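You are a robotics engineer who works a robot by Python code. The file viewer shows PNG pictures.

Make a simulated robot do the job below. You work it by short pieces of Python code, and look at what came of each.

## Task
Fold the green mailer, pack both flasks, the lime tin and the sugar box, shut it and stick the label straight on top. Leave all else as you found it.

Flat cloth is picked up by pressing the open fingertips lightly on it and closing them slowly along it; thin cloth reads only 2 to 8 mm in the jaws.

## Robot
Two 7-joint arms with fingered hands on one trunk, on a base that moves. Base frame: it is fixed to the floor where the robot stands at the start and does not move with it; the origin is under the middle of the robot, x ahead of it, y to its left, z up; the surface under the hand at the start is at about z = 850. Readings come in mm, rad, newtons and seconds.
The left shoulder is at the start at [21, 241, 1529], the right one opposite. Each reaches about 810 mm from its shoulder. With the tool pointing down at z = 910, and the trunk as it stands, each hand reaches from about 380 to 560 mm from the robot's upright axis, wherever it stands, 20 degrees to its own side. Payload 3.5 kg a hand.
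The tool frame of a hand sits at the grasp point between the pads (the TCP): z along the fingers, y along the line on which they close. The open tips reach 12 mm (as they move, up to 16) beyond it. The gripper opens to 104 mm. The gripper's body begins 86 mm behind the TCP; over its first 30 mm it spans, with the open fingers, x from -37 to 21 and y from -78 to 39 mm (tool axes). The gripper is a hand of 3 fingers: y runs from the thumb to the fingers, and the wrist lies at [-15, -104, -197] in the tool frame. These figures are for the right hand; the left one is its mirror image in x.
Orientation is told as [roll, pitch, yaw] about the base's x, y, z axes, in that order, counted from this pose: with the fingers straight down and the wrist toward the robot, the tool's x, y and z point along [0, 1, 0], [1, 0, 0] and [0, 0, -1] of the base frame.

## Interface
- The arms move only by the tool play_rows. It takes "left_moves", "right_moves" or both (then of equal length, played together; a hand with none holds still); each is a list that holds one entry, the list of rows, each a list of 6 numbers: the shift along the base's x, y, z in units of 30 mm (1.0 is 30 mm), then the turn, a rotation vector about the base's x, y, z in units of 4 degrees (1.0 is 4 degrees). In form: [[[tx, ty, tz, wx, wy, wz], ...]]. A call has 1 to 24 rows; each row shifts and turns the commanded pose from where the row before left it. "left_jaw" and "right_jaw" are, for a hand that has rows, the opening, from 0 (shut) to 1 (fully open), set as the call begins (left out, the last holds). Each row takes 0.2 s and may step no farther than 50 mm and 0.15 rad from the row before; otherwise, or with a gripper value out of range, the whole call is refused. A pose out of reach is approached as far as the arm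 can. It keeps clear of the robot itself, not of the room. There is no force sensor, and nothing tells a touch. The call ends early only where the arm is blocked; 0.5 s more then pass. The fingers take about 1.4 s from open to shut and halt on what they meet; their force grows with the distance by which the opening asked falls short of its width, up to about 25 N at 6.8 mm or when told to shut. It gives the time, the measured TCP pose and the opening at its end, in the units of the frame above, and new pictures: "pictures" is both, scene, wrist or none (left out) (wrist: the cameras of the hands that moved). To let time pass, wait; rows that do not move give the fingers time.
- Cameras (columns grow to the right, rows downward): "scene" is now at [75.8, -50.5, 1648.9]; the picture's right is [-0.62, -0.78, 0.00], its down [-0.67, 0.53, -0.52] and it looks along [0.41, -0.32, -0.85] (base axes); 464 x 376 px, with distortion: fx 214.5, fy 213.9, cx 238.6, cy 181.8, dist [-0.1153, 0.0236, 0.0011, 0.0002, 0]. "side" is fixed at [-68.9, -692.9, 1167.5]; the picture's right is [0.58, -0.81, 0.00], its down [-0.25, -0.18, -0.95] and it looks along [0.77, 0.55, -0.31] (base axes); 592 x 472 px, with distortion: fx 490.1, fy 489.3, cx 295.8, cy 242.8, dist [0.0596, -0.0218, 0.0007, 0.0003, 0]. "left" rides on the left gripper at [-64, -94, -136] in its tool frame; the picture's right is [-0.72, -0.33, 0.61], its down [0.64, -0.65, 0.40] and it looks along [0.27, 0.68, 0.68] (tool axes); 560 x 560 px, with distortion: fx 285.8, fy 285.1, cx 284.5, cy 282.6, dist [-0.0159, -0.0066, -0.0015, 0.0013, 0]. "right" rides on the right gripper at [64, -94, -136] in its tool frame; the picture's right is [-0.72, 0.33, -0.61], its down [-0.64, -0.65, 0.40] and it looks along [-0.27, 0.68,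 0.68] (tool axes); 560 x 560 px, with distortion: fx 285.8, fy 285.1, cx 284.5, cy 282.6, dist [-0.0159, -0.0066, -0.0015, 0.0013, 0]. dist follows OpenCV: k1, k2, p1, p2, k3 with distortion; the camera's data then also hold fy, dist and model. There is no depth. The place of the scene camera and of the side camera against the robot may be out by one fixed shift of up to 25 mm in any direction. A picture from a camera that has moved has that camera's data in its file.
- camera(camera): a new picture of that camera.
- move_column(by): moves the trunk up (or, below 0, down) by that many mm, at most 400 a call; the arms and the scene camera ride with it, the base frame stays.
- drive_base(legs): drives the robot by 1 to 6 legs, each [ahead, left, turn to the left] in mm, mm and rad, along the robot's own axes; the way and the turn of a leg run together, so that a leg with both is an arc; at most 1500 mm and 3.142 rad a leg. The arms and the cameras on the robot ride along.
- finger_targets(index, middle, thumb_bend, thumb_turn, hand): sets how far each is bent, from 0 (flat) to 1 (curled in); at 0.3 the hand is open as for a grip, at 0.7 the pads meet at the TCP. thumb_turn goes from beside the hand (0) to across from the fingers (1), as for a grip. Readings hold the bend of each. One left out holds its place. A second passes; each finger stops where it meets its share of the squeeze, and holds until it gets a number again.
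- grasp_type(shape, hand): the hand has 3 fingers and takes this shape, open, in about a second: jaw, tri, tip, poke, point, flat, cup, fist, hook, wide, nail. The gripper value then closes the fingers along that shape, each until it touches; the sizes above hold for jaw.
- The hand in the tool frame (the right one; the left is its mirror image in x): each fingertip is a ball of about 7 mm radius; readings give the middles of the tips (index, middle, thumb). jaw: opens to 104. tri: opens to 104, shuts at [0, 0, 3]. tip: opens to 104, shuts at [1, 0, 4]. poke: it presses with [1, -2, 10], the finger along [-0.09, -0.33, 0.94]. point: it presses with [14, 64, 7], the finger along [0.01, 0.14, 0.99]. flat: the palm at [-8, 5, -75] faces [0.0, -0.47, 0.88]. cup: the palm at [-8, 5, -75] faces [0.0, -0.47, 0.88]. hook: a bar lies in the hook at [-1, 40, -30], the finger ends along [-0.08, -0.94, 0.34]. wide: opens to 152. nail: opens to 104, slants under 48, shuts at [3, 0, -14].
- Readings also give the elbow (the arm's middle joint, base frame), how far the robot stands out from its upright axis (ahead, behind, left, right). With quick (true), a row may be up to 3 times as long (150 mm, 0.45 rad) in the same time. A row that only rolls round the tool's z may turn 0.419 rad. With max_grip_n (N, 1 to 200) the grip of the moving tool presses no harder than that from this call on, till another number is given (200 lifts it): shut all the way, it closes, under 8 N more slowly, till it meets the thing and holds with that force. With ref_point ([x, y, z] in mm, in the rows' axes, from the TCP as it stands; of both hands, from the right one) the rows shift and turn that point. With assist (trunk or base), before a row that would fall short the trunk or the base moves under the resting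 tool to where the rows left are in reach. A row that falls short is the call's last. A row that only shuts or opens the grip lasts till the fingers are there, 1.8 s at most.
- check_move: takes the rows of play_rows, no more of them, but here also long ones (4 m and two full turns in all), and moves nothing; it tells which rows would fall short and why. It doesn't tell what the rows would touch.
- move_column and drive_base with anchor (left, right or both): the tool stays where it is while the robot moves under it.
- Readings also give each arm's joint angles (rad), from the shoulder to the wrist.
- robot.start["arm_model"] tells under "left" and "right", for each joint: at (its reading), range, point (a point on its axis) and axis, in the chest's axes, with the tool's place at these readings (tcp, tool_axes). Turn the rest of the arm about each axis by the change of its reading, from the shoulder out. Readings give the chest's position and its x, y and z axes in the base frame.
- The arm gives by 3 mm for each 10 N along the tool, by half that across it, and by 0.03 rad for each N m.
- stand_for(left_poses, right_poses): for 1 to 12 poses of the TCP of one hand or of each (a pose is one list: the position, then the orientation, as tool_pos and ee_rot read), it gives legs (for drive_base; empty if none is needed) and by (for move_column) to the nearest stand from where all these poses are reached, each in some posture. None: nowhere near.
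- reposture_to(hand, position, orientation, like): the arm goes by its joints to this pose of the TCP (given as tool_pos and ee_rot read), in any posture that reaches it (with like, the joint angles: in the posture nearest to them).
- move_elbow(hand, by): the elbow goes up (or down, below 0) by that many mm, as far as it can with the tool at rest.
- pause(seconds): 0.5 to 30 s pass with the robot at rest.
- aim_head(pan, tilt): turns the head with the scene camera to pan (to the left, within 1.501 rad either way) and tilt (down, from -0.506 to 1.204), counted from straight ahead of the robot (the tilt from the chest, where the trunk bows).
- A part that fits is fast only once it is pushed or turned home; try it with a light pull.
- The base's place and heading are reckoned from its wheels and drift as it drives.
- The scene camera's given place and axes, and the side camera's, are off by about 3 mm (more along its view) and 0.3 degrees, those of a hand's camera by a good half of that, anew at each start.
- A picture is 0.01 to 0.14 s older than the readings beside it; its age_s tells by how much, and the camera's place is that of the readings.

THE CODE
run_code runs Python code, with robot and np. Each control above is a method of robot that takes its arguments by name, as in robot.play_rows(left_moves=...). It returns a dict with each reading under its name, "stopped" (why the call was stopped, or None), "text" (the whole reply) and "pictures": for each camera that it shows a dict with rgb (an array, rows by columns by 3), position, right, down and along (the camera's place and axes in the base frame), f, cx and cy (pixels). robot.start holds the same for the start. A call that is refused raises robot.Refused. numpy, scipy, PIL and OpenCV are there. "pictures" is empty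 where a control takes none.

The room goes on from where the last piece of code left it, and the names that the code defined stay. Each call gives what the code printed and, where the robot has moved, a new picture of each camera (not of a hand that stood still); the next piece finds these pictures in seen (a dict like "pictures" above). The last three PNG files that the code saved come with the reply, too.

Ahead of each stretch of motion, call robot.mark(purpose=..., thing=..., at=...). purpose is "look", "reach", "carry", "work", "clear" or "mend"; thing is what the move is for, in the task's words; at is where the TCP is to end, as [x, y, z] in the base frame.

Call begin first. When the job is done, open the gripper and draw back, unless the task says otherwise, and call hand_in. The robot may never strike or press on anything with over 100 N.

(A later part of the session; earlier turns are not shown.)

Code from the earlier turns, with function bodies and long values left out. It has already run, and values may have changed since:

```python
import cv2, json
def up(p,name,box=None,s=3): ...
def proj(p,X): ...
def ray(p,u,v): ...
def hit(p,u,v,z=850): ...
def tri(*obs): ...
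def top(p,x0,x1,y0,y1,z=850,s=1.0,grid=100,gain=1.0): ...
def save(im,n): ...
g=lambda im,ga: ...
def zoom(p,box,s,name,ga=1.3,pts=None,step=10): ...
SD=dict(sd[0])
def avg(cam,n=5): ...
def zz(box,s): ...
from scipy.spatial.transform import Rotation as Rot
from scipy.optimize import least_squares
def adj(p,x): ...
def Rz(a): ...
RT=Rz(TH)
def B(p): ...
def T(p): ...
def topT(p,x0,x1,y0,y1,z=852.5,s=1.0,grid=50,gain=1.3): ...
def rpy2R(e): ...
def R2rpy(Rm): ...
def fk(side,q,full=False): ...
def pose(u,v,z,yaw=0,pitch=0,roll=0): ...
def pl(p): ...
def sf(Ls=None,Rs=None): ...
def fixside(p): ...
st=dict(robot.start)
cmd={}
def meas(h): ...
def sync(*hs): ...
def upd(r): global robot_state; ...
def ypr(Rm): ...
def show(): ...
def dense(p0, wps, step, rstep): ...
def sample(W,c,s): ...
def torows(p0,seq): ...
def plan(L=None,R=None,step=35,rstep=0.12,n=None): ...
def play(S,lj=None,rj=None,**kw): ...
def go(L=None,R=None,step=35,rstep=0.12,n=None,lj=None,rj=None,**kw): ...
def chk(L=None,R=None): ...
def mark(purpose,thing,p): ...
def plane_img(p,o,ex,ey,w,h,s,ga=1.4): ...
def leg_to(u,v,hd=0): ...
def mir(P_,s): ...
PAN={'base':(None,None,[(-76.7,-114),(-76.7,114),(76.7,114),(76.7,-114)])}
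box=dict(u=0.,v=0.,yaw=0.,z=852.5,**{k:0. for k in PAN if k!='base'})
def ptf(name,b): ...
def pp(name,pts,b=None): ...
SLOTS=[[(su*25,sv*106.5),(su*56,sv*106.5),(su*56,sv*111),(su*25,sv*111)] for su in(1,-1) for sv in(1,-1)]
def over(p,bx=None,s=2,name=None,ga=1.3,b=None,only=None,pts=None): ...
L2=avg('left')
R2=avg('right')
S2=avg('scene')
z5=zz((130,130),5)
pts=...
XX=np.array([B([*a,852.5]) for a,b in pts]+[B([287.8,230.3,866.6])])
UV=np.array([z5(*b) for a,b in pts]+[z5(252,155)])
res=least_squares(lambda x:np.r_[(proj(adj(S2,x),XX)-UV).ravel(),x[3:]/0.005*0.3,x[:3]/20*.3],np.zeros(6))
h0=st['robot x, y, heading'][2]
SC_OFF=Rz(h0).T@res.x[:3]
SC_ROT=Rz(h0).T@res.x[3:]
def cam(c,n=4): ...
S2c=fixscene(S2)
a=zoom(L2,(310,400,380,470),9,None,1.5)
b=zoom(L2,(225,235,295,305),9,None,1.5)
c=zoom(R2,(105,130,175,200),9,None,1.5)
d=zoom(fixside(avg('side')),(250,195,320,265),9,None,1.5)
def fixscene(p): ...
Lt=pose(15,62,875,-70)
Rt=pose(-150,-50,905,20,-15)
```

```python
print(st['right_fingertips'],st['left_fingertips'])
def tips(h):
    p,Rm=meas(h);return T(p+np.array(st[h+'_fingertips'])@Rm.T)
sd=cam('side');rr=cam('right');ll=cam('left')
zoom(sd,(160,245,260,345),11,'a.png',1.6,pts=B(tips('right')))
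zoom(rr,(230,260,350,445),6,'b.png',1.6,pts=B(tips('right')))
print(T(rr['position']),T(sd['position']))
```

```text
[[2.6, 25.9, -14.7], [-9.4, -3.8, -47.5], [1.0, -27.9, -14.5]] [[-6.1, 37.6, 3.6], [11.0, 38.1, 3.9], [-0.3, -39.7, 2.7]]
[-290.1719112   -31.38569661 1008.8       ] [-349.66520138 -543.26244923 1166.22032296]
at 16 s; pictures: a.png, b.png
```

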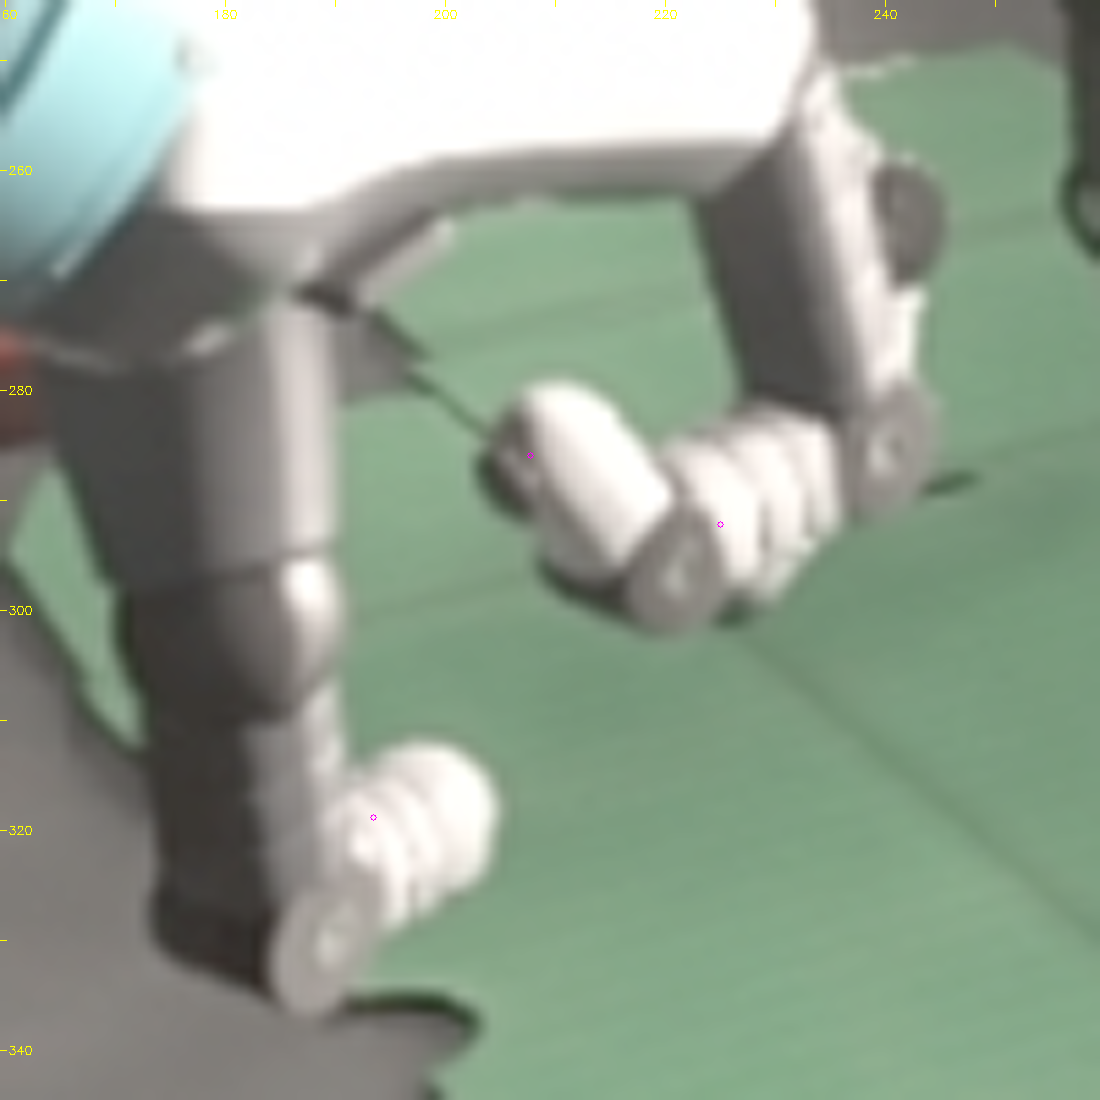

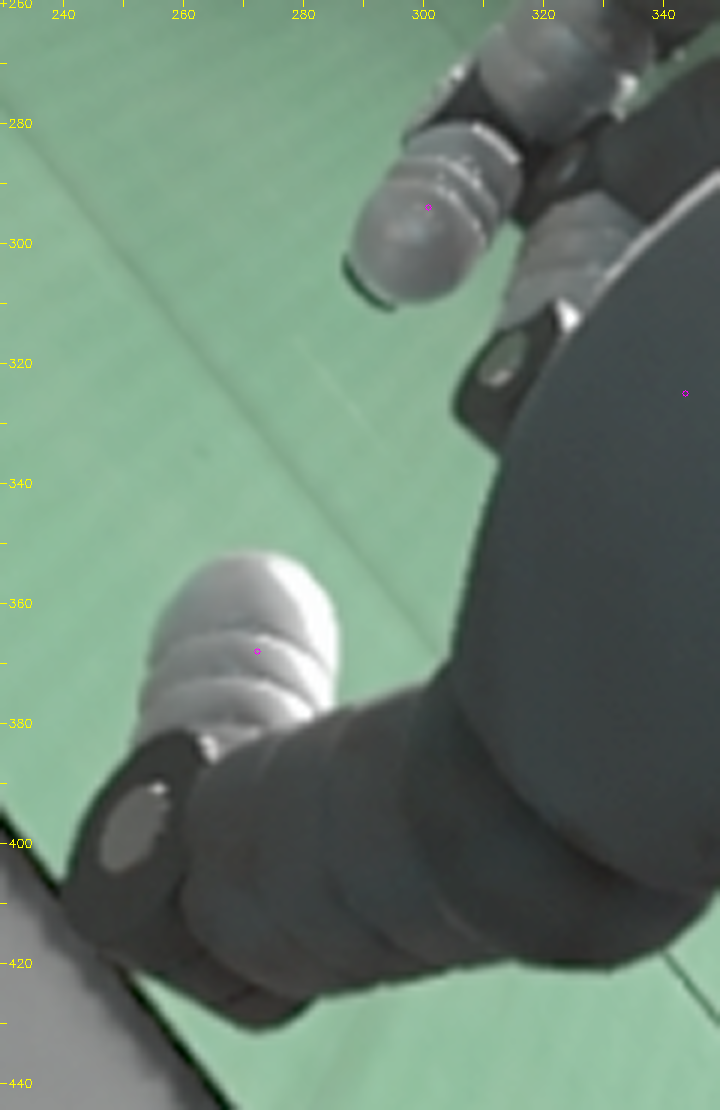

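```python
def totool(h,X):
    p,Rm=meas(h);return (np.array(X)-p)@Rm
def toolplane(h,p,u,v,x):
    o,d=ray(p,u,v);P_,Rm=meas(h);o=(o-P_)@Rm;d=d@Rm;return o+d*(x-o[0])/d[0]
X,e=tri((sd,198,317.8),(rr,270,366.5));print('thumb ball',totool('right',X).round(1),e)
print('ball side',toolplane('right',sd,198,317.8,1).round(1),'ball right',toolplane('right',rr,270,366.5,1).round(1))
for w in (7,8,9):
    print('disc',toolplane('right',sd,189.5,330.5,1-w).round(1),toolplane('right',rr,251.5,397.5,1+w).round(1))
print('index ball',toolplane('right',rr,299,298,2.6).round(1),'nail',toolplane('right',rr,290,308,2.6).round(1))
print('side nail index',toolplane('right',sd,226,301.2,2.6).round(1))
print(T(hit(rr,240,395,852.5)),T(hit(sd,203,337.5,852.5)))
over(sd,(160,245,400,450),5,'a.png')
```

```text
thumb ball [  0.3 -24.  -11.2] [1.9, 1.9]
ball side [  1.  -21.8 -11.4] ball right [  1.  -26.2 -11.3]
disc [ -6.  -41.6 -10.7] [  8.  -48.9 -20.3]
disc [ -7.  -42.2 -11.6] [  9.  -49.8 -22.3]
disc [ -8.  -42.8 -12.5] [ 10.  -50.6 -24.4]
index ball [  2.6  22.4 -14.5] nail [ 2.6 16.5 -8.4]
side nail index [ 2.6 23.7 -2.5]
[-153.43691319  -66.23936571  852.5       ] [-147.13311158   -2.38690628  852.5       ]
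at 16 s; pictures: a.png
```

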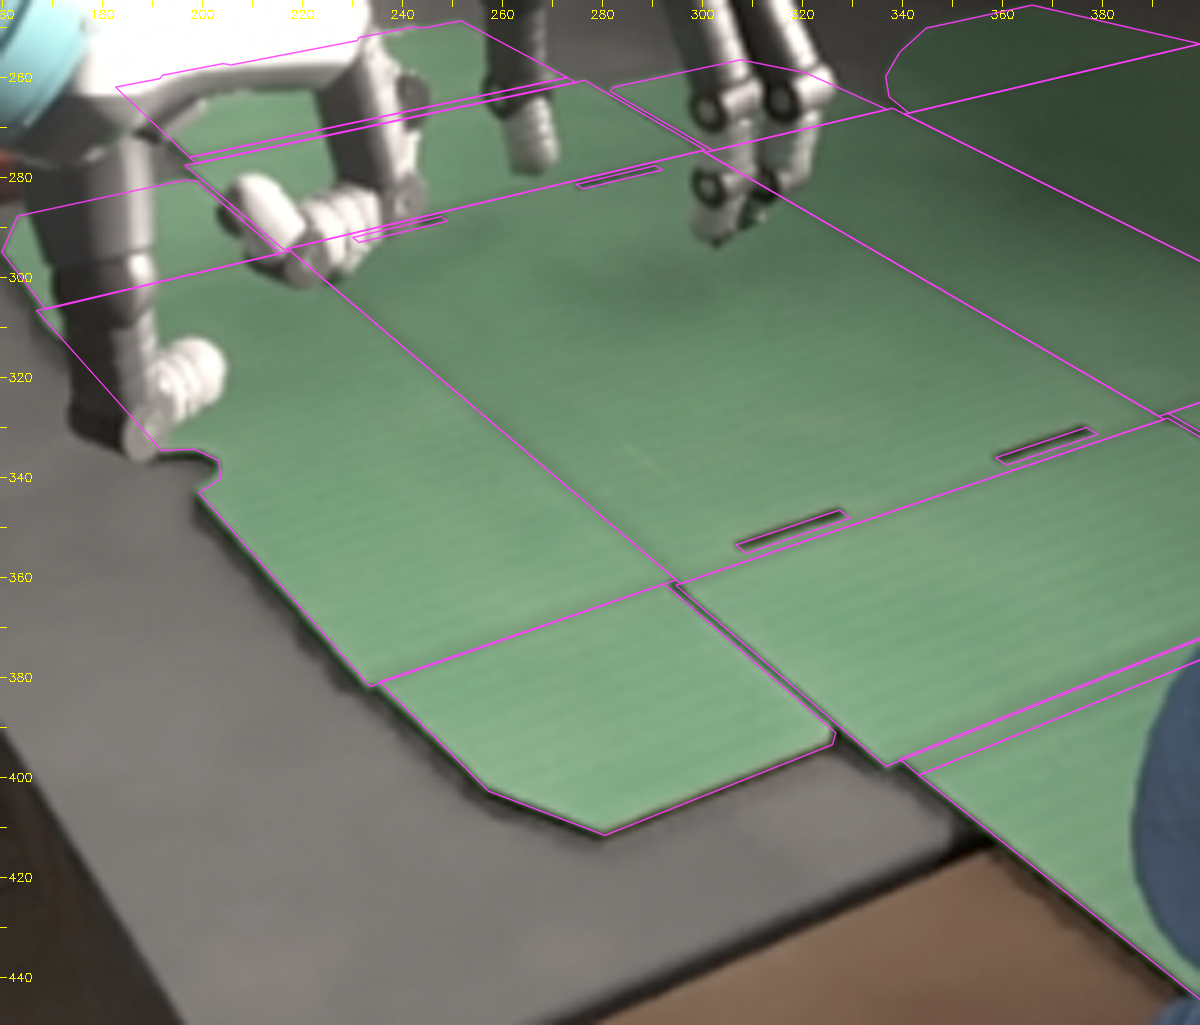

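```python
def at(tp,u,v,z,yaw=0,pitch=0,roll=0):
    p,Rm=pose(u,v,z,yaw,pitch,roll);return p-Rm@np.array(tp,float),Rm
def rel(h,du=0,dv=0,dz=0): return cmd[h][0]+RT@np.array([du,dv,dz],float),cmd[h][1]
THN=np.array([1.0,-27.9,-14.5])
Rt=at(THN,-178,-55,860,5,-4)
mark('reach','green mailer front wall',Rt)
go(L=[pose(15,62,866,-70),pose(15,62,861.5,-70)],R=[at(THN,-178,-55,875,5,-4),Rt],step=12,rstep=0.07);show()
print(st['right_fingertips'],st['left_fingertips'])
sd=cam('side');rr=cam('right');ll=cam('left')
a=zoom(sd,(175,310,255,390),10,None,1.6,pts=B(tips('right')))
b=zoom(rr,(225,330,325,430),8,None,1.6,pts=B(tips('right')))
save(np.hstack([a,b]),'a.png')
```

```text
left T [ 13.   61.1 864.1] ypr [-70.1  -0.5   0. ] err [-2.  -0.9  2.6] 0.5 w 60.1 jaw [0.47, 0.47, 0.48, 1.0] 
    tips [[20.1, 24.0, 860.0], [35.5, 30.3, 860.6], [-0.8, 98.3, 861.1]] elbow [-223.  343. 1095.] q [0.819, 0.37, -1.035, 1.311, 1.154, -0.944, -0.585]
right T [-147.5  -52.5  846.9] ypr [ 5.1 -4.2 -0. ] err [ 1.7  1.  -0.6] 0.3 w 43.4 nail [0.62, 0.93, 0.4, 1.0] 
    tips [[-120.1, -48.6, 862.5], [-153.4, -62.2, 892.7], [-178.7, -54.4, 860.0]] elbow [-476. -260. 1001.] q [-0.147, 0.178, -0.695, 2.079, -0.419, -1.215, 0.644]
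t 17.4 chest [-454.3   15.6 1299.2] out [533.0, 240.0, 404.0, 345.0]
[[1.4, 28.7, -13.5], [-9.2, -3.4, -46.2], [0.8, -30.2, -15.4]] [[-6.0, 37.3, 4.4], [10.6, 36.6, 3.8], [-0.3, -39.7, 2.7]]
at 17 s; pictures: scene, right, left, side, a.png
```

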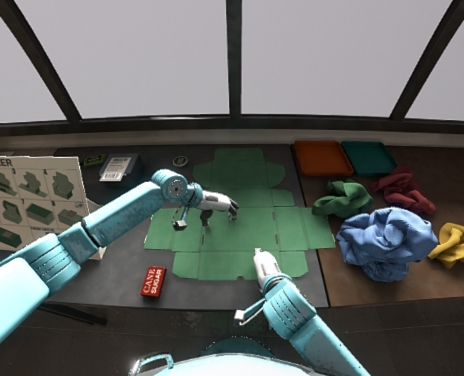

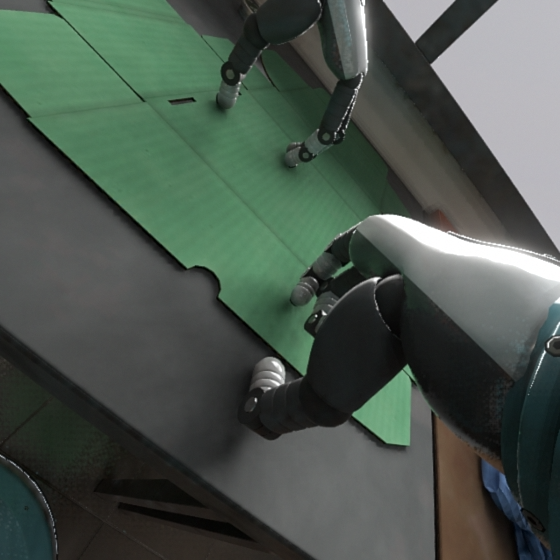

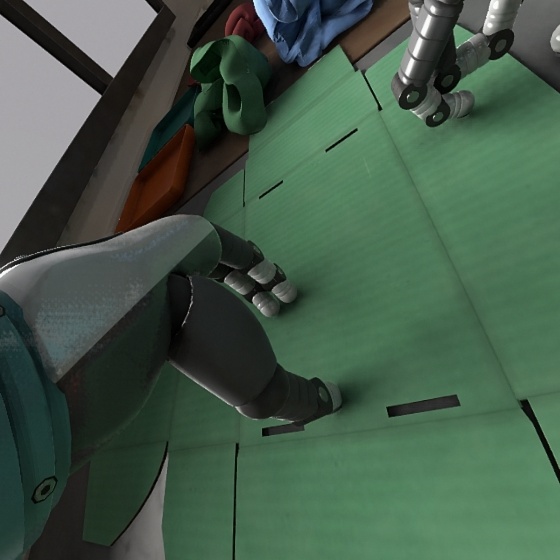

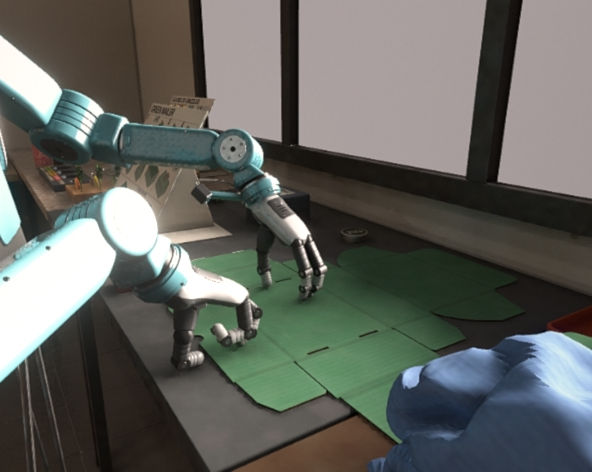

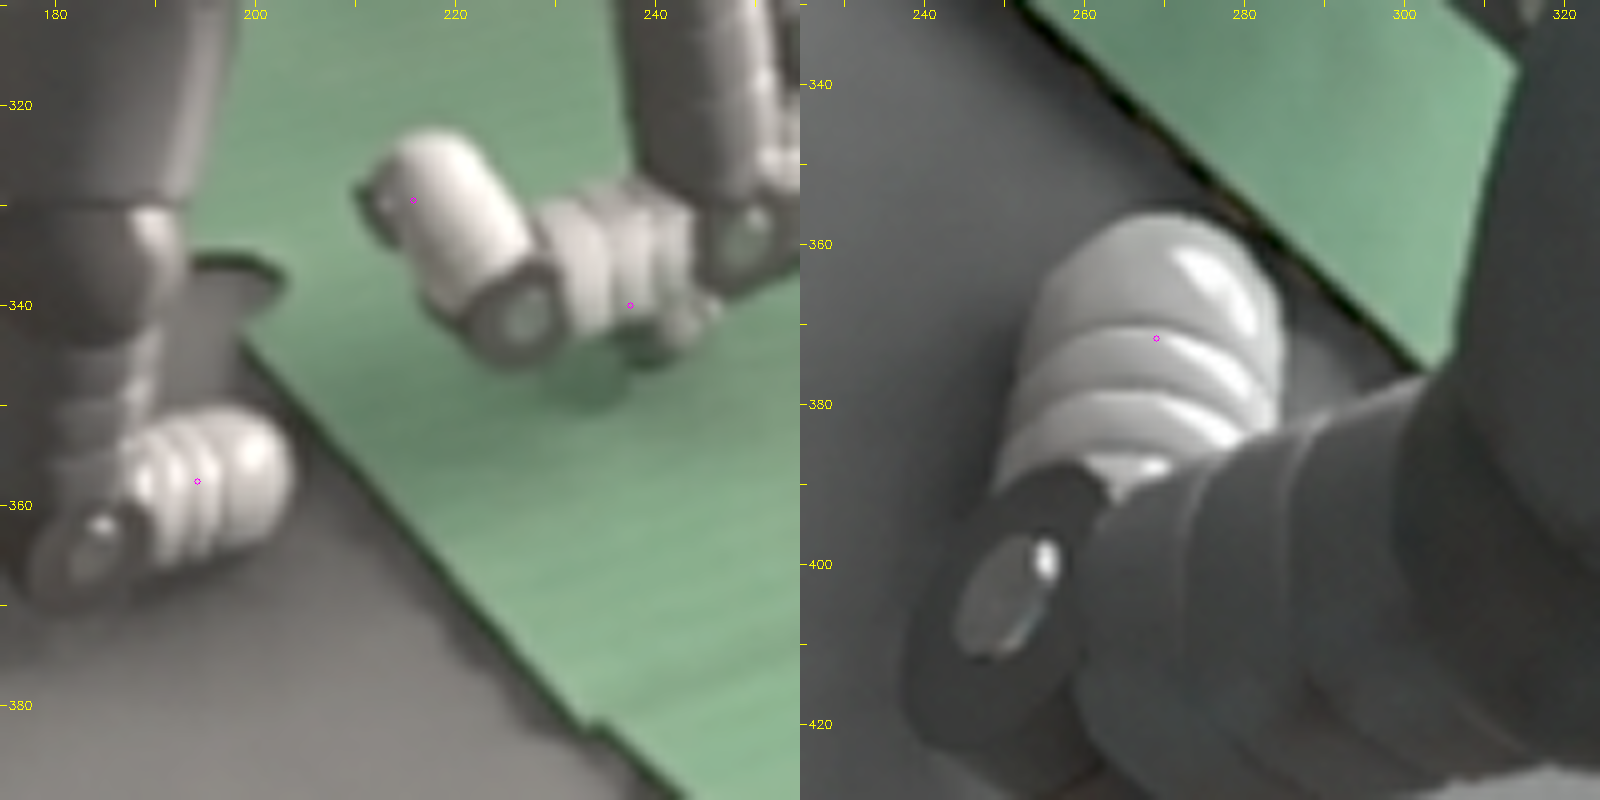

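```python
mark('work','green mailer front wall',rel('right',9,0,-1.5))
go(R=[rel('right',1,0,-1.5),rel('right',8,0,-1.5)],step=3);show()
print(st['right_fingertips'])
def look2(c1,bx1,s1,c2,bx2,s2,name='a.png',h=None,ov=False):
    ims=[]
    for c,bx,s in((c1,bx1,s1),(c2,bx2,s2)):
        p=cam(c);pts=None if h is None else tips(h)
        ims.append(over(p,bx,s,None,1.6,pts=pts) if ov else zoom(p,bx,s,None,1.6,pts=None if h is None else B(pts)))
    H=max(i.shape[0] for i in ims)
    save(np.hstack([np.pad(i,((0,H-i.shape[0]),(0,0),(0,0))) for i in ims]),name)
look2('side',(175,310,255,390),10,'right',(225,330,325,430),8,h='right')
```

```text
left T [ 13.2  60.7 864.4] ypr [-70.2  -0.2   0.1] err [-1.8 -1.3  2.9] 0.3 w 64.8 jaw [0.46, 0.46, 0.44, 0.99] 
    tips [[20.2, 23.0, 861.2], [36.2, 28.2, 860.2], [-0.6, 97.1, 860.6]] elbow [-224.  341. 1097.] q [0.822, 0.368, -1.038, 1.311, 1.148, -0.948, -0.581]
right T [-140.   -53.   845.9] ypr [ 5.1 -4.2 -0. ] err [ 1.1  0.5 -0.1] 0.3 w 43.4 nail [0.62, 0.93, 0.4, 1.0] 
    tips [[-112.6, -49.2, 861.5], [-146.0, -62.8, 891.7], [-171.2, -55.0, 859.0]] elbow [-458. -271. 1001.] q [-0.082, 0.216, -0.733, 2.056, -0.387, -1.236, 0.702]
t 18.5 chest [-454.4   15.5 1299.1] out [534.0, 240.0, 403.0, 354.0]
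[[1.4, 28.7, -13.5], [-9.2, -3.4, -46.2], [0.8, -30.2, -15.4]]
at 18 s; pictures: scene, right, left, side, a.png
```

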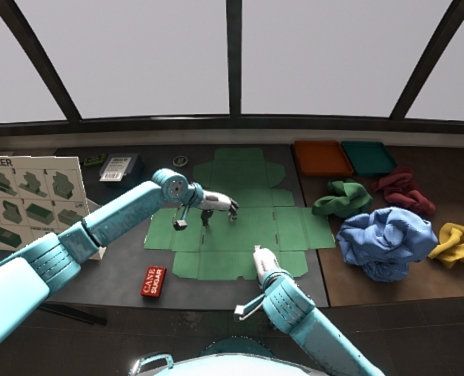

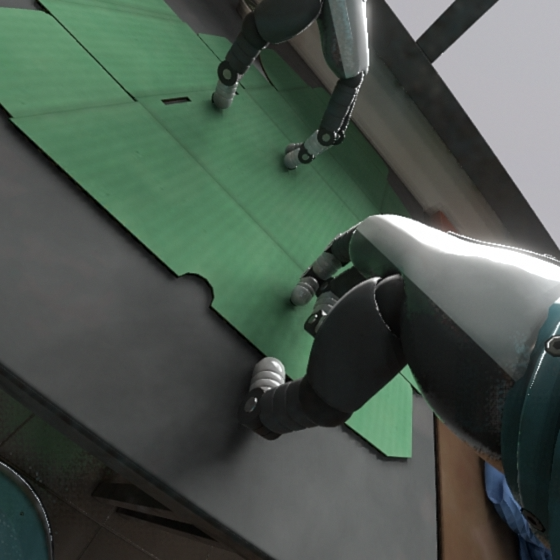

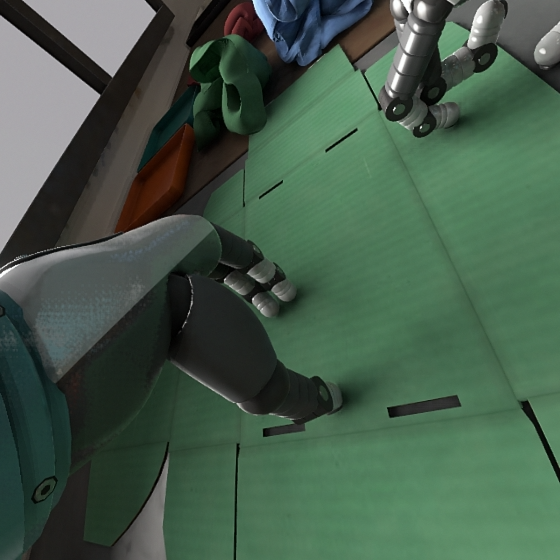

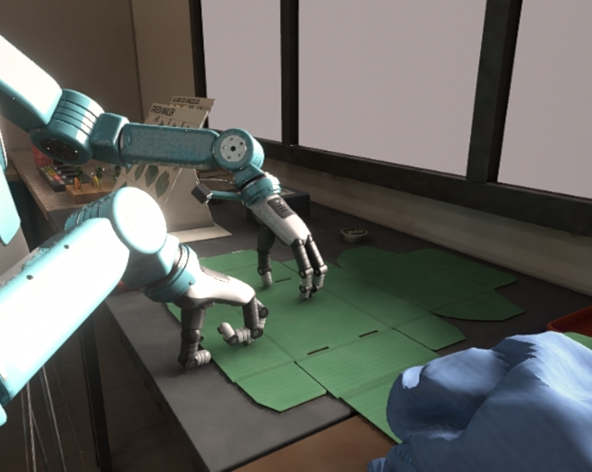

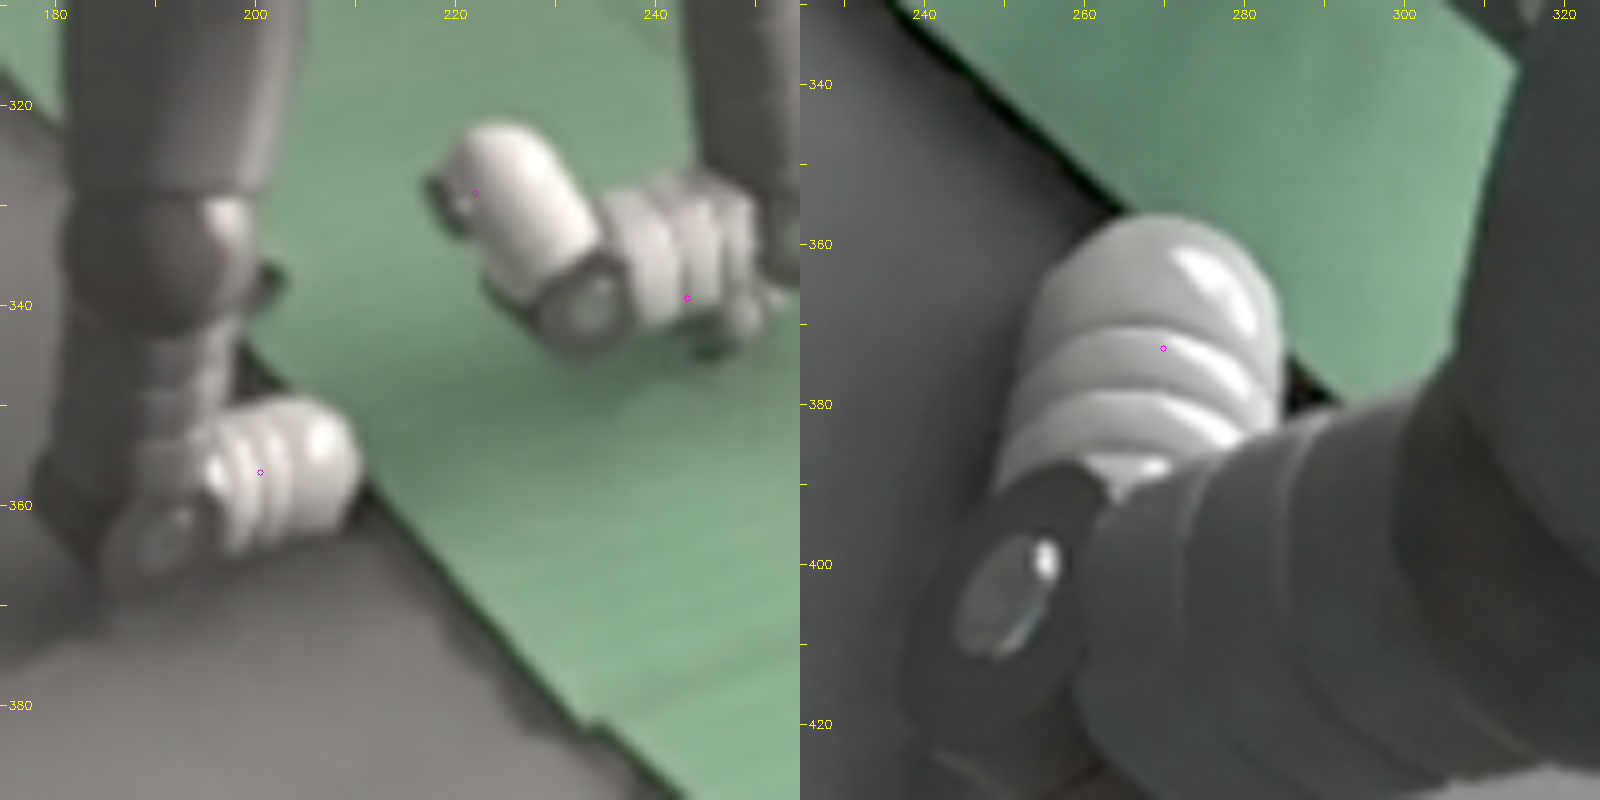

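```python
go(R=[rel('right',0,0,-2.2)],step=3);show()
print(st['right_fingertips'])
look2('side',(175,310,255,390),10,'right',(225,280,325,430),8,h='right')
```

```text
left T [ 14.7  61.7 865. ] ypr [-70.2  -0.3   0. ] err [-0.3 -0.3  3.5] 0.3 w 54.3 jaw [0.49, 0.48, 0.5, 1.0] 
    tips [[20.7, 26.0, 861.1], [37.0, 31.0, 861.0], [3.6, 93.2, 862.1]] elbow [-221.  340. 1098.] q [0.82, 0.367, -1.037, 1.309, 1.15, -0.946, -0.583]
right T [-140.7  -54.8  846.6] ypr [ 5.  -4.1  0.1] err [ 0.5 -1.3  2.8] 0.1 w 43.4 nail [0.62, 0.93, 0.4, 1.0] 
    tips [[-113.3, -51.0, 862.1], [-146.6, -64.6, 892.4], [-171.9, -56.8, 859.8]] elbow [-458. -271. 1000.] q [-0.082, 0.216, -0.733, 2.053, -0.387, -1.234, 0.7]
t 19.2 chest [-454.3   15.5 1299.2] out [533.0, 240.0, 403.0, 354.0]
[[1.4, 28.7, -13.5], [-9.2, -3.4, -46.2], [0.8, -30.2, -15.4]]
at 19 s; pictures: scene, left, side, a.png
```

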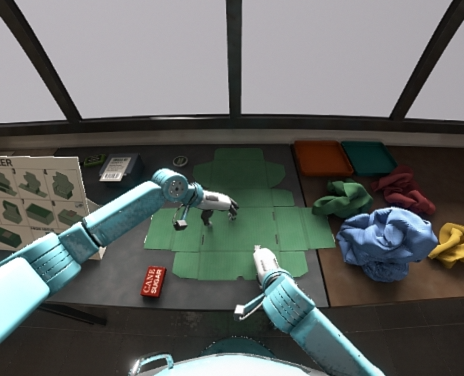

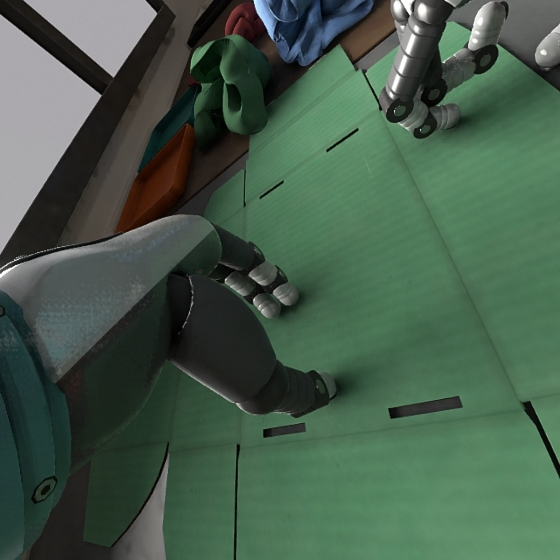

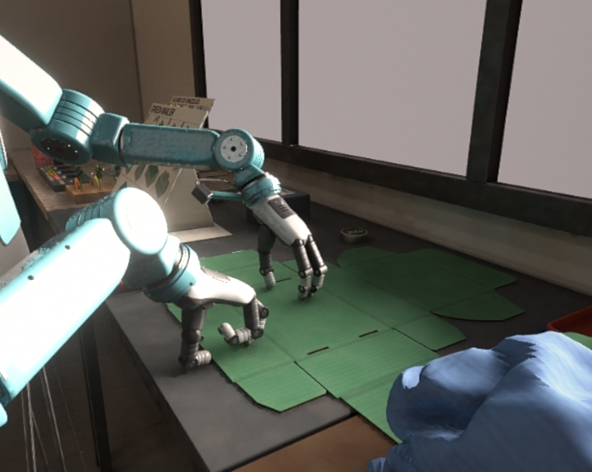

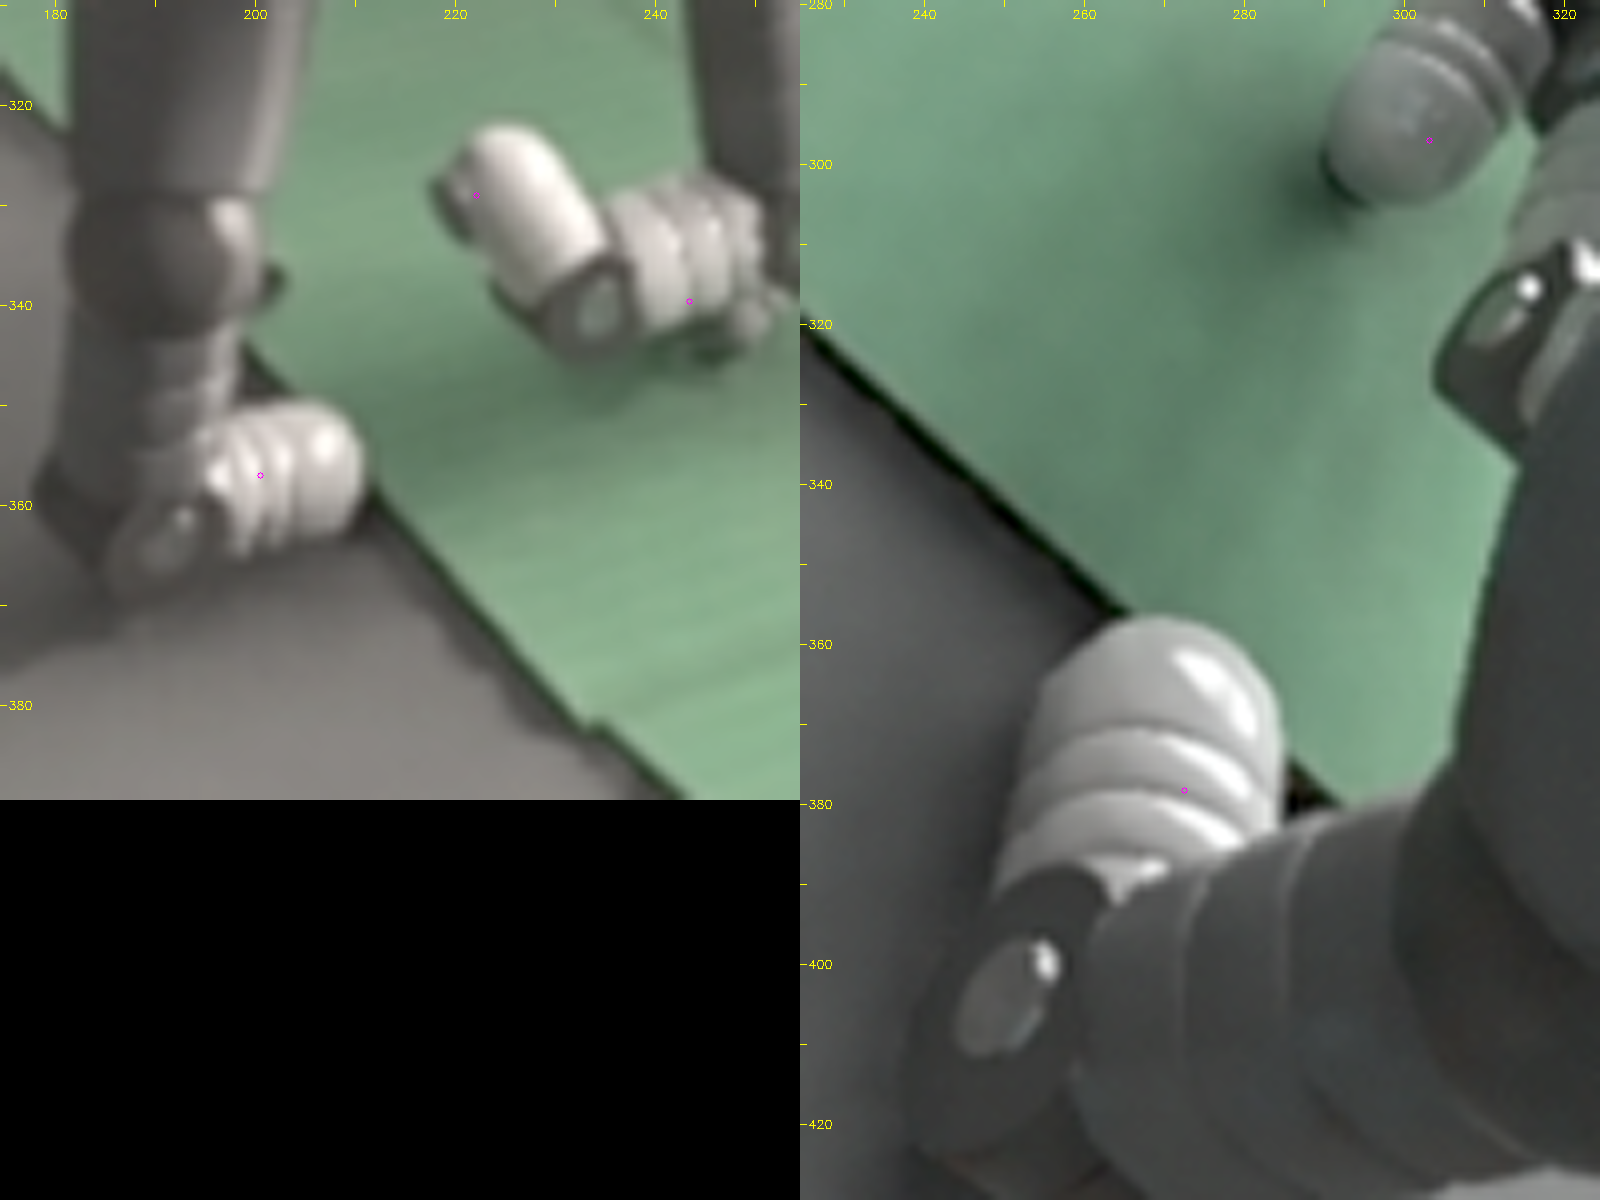

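```python
def vplane(p,u,v,vv):
    o,d=ray(p,u,v);o=T(o);d=d@RT;return o+d*(vv-o[1])/d[1]
def uplane(p,u,v,uu):
    o,d=ray(p,u,v);o=T(o);d=d@RT;return o+d*(uu-o[0])/d[0]
sd=cam('side',8);ll=cam('left',8)
print(vplane(sd,204.5,356.3,-56),vplane(sd,191.5,363.5,-65.5))
a=over(ll,(400,10,560,150),8,'a.png',1.8,pts=tips('right'))
```

```text
[-166.7368387   -56.          858.69570373] [-186.21364634  -65.5         860.61799568]
at 19 s; pictures: a.png
```

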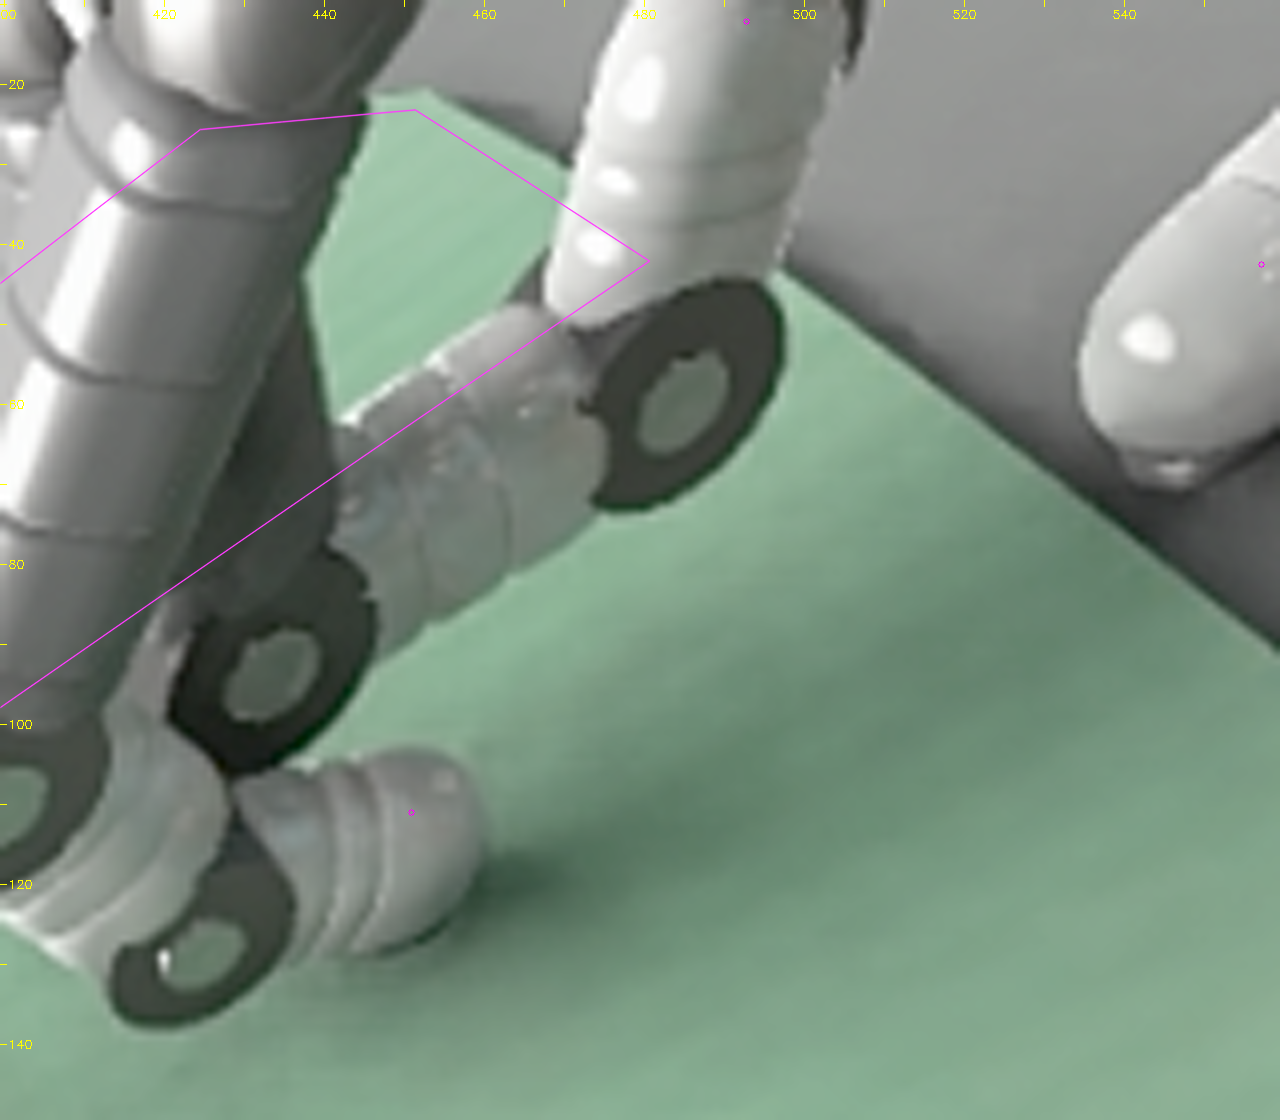

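```python
go(R=[rel('right',6,0,1.0)],step=2);show()
look2('left',(480,20,560,100),10,'right',(225,330,325,430),8,h='right',name='a.png')
c0=cmd['right']
def arcF(th): return (c0[0]+RT@np.array([80*(1-np.cos(np.radians(th))),0,80*np.sin(np.radians(th))]),c0[1])
mark('work','green mailer front wall',arcF(12))
go(R=[arcF(t) for t in (3,6,9,12)],step=4);show()
look2('left',(440,0,560,120),7,'side',(175,290,295,410),7,h='right',name='b.png')
```

```text
left T [ 14.5  61.8 864.8] ypr [-70.1  -0.3  -0.1] err [-0.5 -0.2  3.3] 0.4 w 56.4 jaw [0.48, 0.47, 0.5, 1.0] 
    tips [[20.6, 26.2, 860.9], [37.8, 29.1, 861.1], [2.2, 94.2, 863.0]] elbow [-222.  340. 1095.] q [0.82, 0.367, -1.037, 1.307, 1.152, -0.944, -0.585]
right T [-135.3  -54.3  845.7] ypr [ 5.2 -4.   0.1] err [-0.1 -0.9  0.9] 0.2 w 44.0 nail [0.62, 0.93, 0.4, 1.0] 
    tips [[-107.8, -50.5, 861.2], [-141.1, -64.1, 891.5], [-166.6, -55.7, 858.6]] elbow [-455. -270.  997.] q [-0.066, 0.211, -0.726, 2.042, -0.374, -1.236, 0.693]
t 20.4 chest [-454.5   15.6 1299.1] out [534.0, 240.0, 403.0, 353.0]
left T [ 14.8  61.6 864.7] ypr [-70.   -0.3  -0.1] err [-0.2 -0.4  3.2] 0.3 w 57.0 jaw [0.48, 0.47, 0.5, 1.0] 
    tips [[21.6, 25.7, 861.4], [38.3, 29.2, 861.9], [2.4, 93.9, 862.9]] elbow [-222.  340. 1095.] q [0.82, 0.367, -1.037, 1.309, 1.152, -0.944, -0.585]
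right T [-131.9  -53.3  862.3] ypr [ 5.  -4.1  0.1] err [1.5 0.2 0.9] 0.1 w 43.4 nail [0.62, 0.93, 0.4, 1.0] 
    tips [[-104.5, -49.5, 877.8], [-137.8, -63.1, 908.1], [-162.8, -54.7, 874.9]] elbow [-449. -264.  998.] q [-0.054, 0.202, -0.723, 2.086, -0.363, -1.29, 0.667]
t 21.9 chest [-454.    15.4 1299.1] out [534.0, 240.0, 403.0, 351.0]
at 22 s; pictures: scene, right, side, a.png, b.png
```

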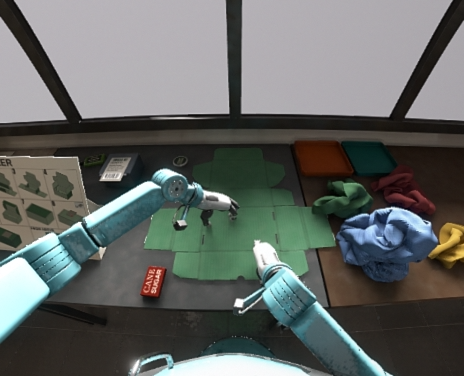

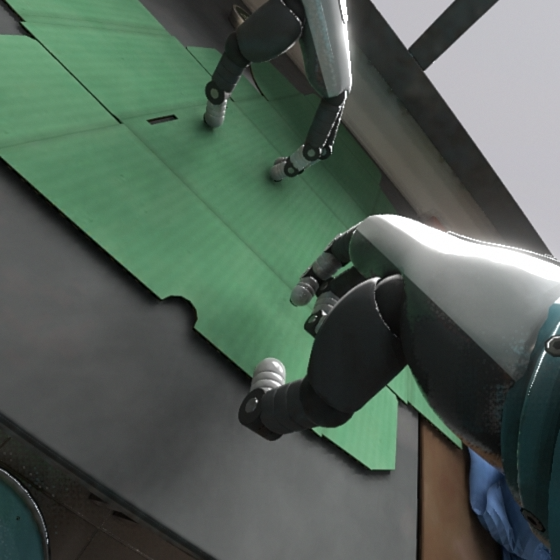

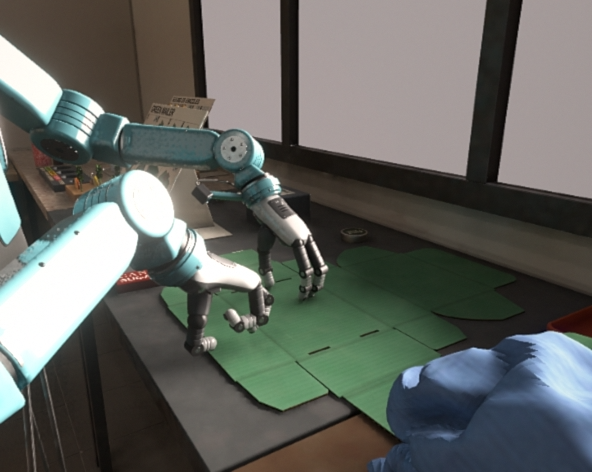

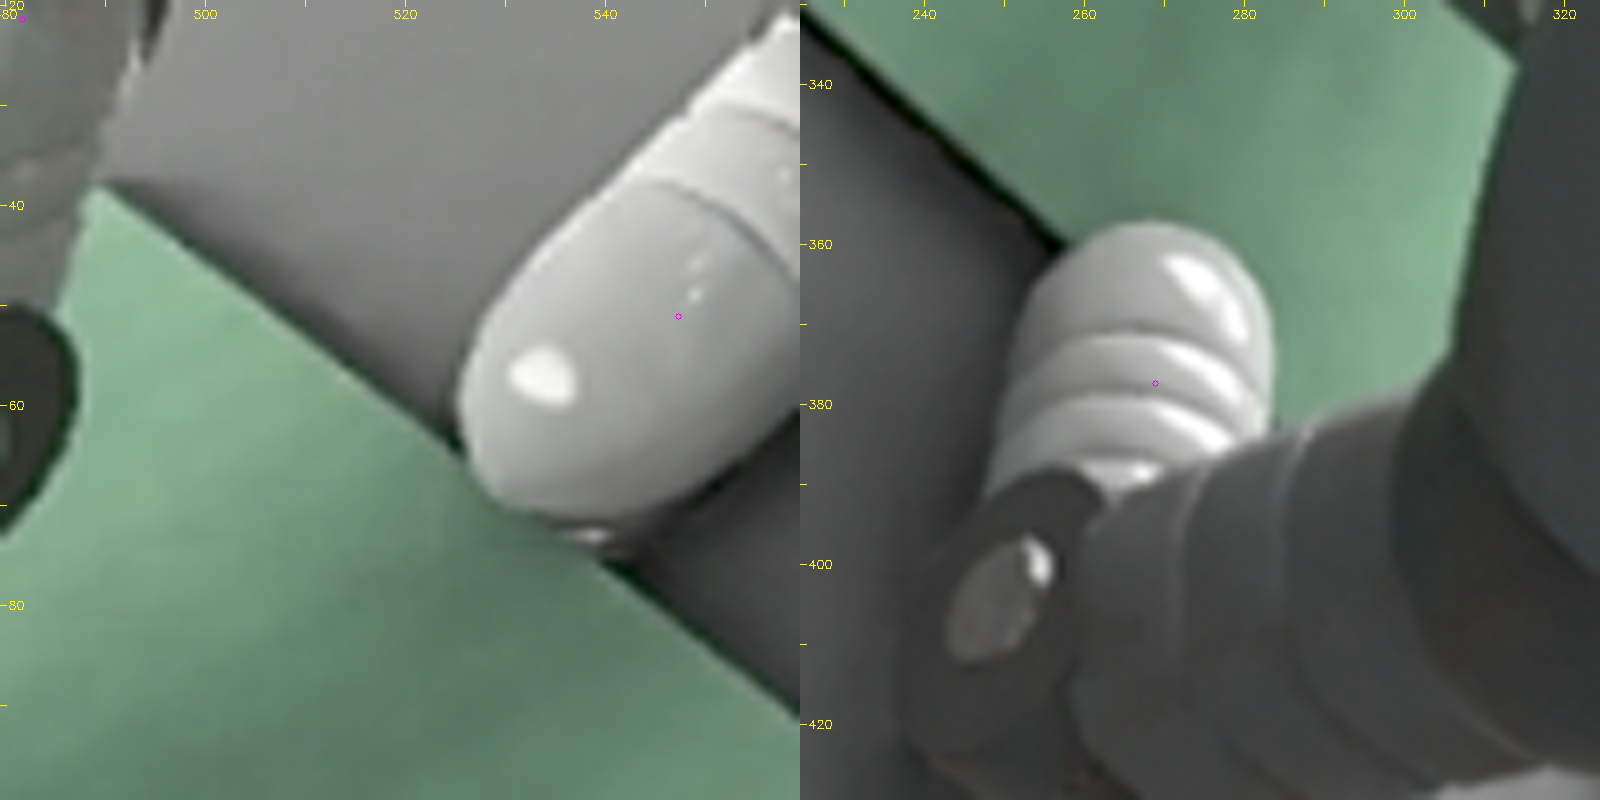

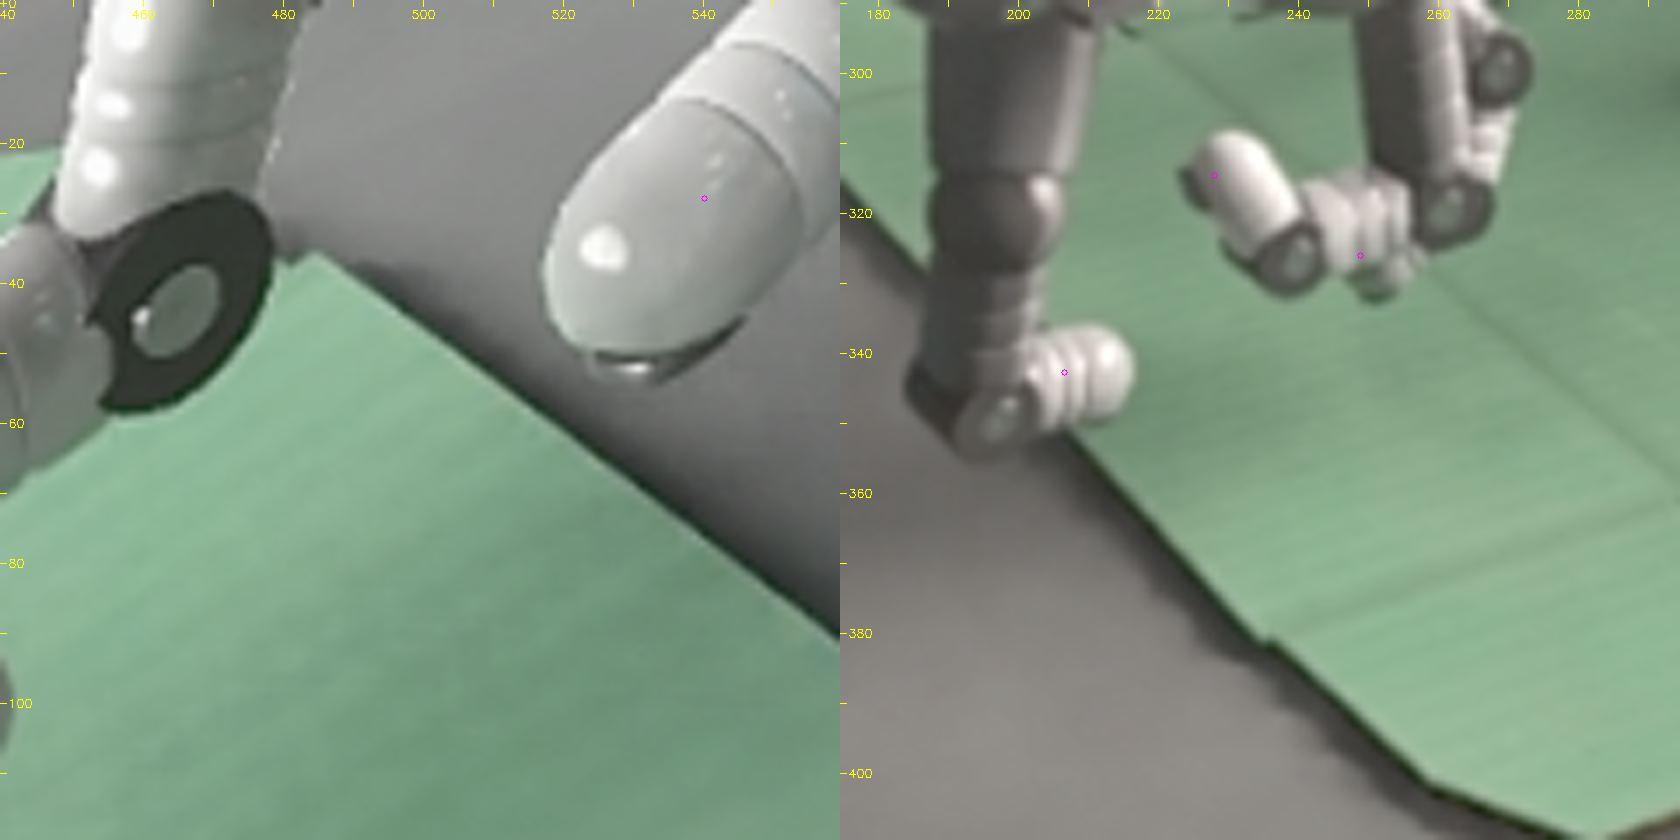

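```python
sd2=cam('side',8)
a=zoom(sd,(210,360,340,420),10,None,1.4);b=zoom(sd2,(210,360,340,420),10,None,1.4)
save(np.vstack([a,b]),'a.png')
rr=cam('right',6);over(rr,(0,100,260,400),4,'b.png')
def edge_profile(p,col,r0,r1):
    im=p['rgb'].astype(float);return (im[r0:r1,col,1]-im[r0:r1,col,0]).round().astype(int)
for col in (225,250,270,300): 
    r0={225:366,250:390,270:402,300:396}[col]
    print(col,edge_profile(SD,col,r0,r0+12),edge_profile(sd,col,r0,r0+12),edge_profile(sd2,col,r0,r0+12))
```

```text
225 [45 45 45 44 43 38 30 21 12  5  0 -2] [36 38 38 39 37 34 27 20 12  6  2  0] [37 36 34 29 23 14  8  2  1  1 -1 -1]
250 [45 45 44 42 37 27 17  6 -1 -2 -3 -3] [44 42 42 40 35 27 17  8  2 -1 -2 -2] [42 37 31 20 11  5  1  0 -1 -1 -2 -1]
270 [46 46 45 42 35 22  9  1 -4 -5 -5 -5] [44 44 43 40 34 23 10  1 -3 -3 -4 -4] [43 41 35 25 13  3 -1 -2 -3 -3 -3 -3]
300 [48 48 49 49 48 42 31 13  1 -4 -5 -4] [46 46 46 45 44 40 29 14  1 -3 -3 -3] [47 47 46 47 46 42 31 15  1 -4 -4 -3]
at 22 s; pictures: a.png, b.png
```

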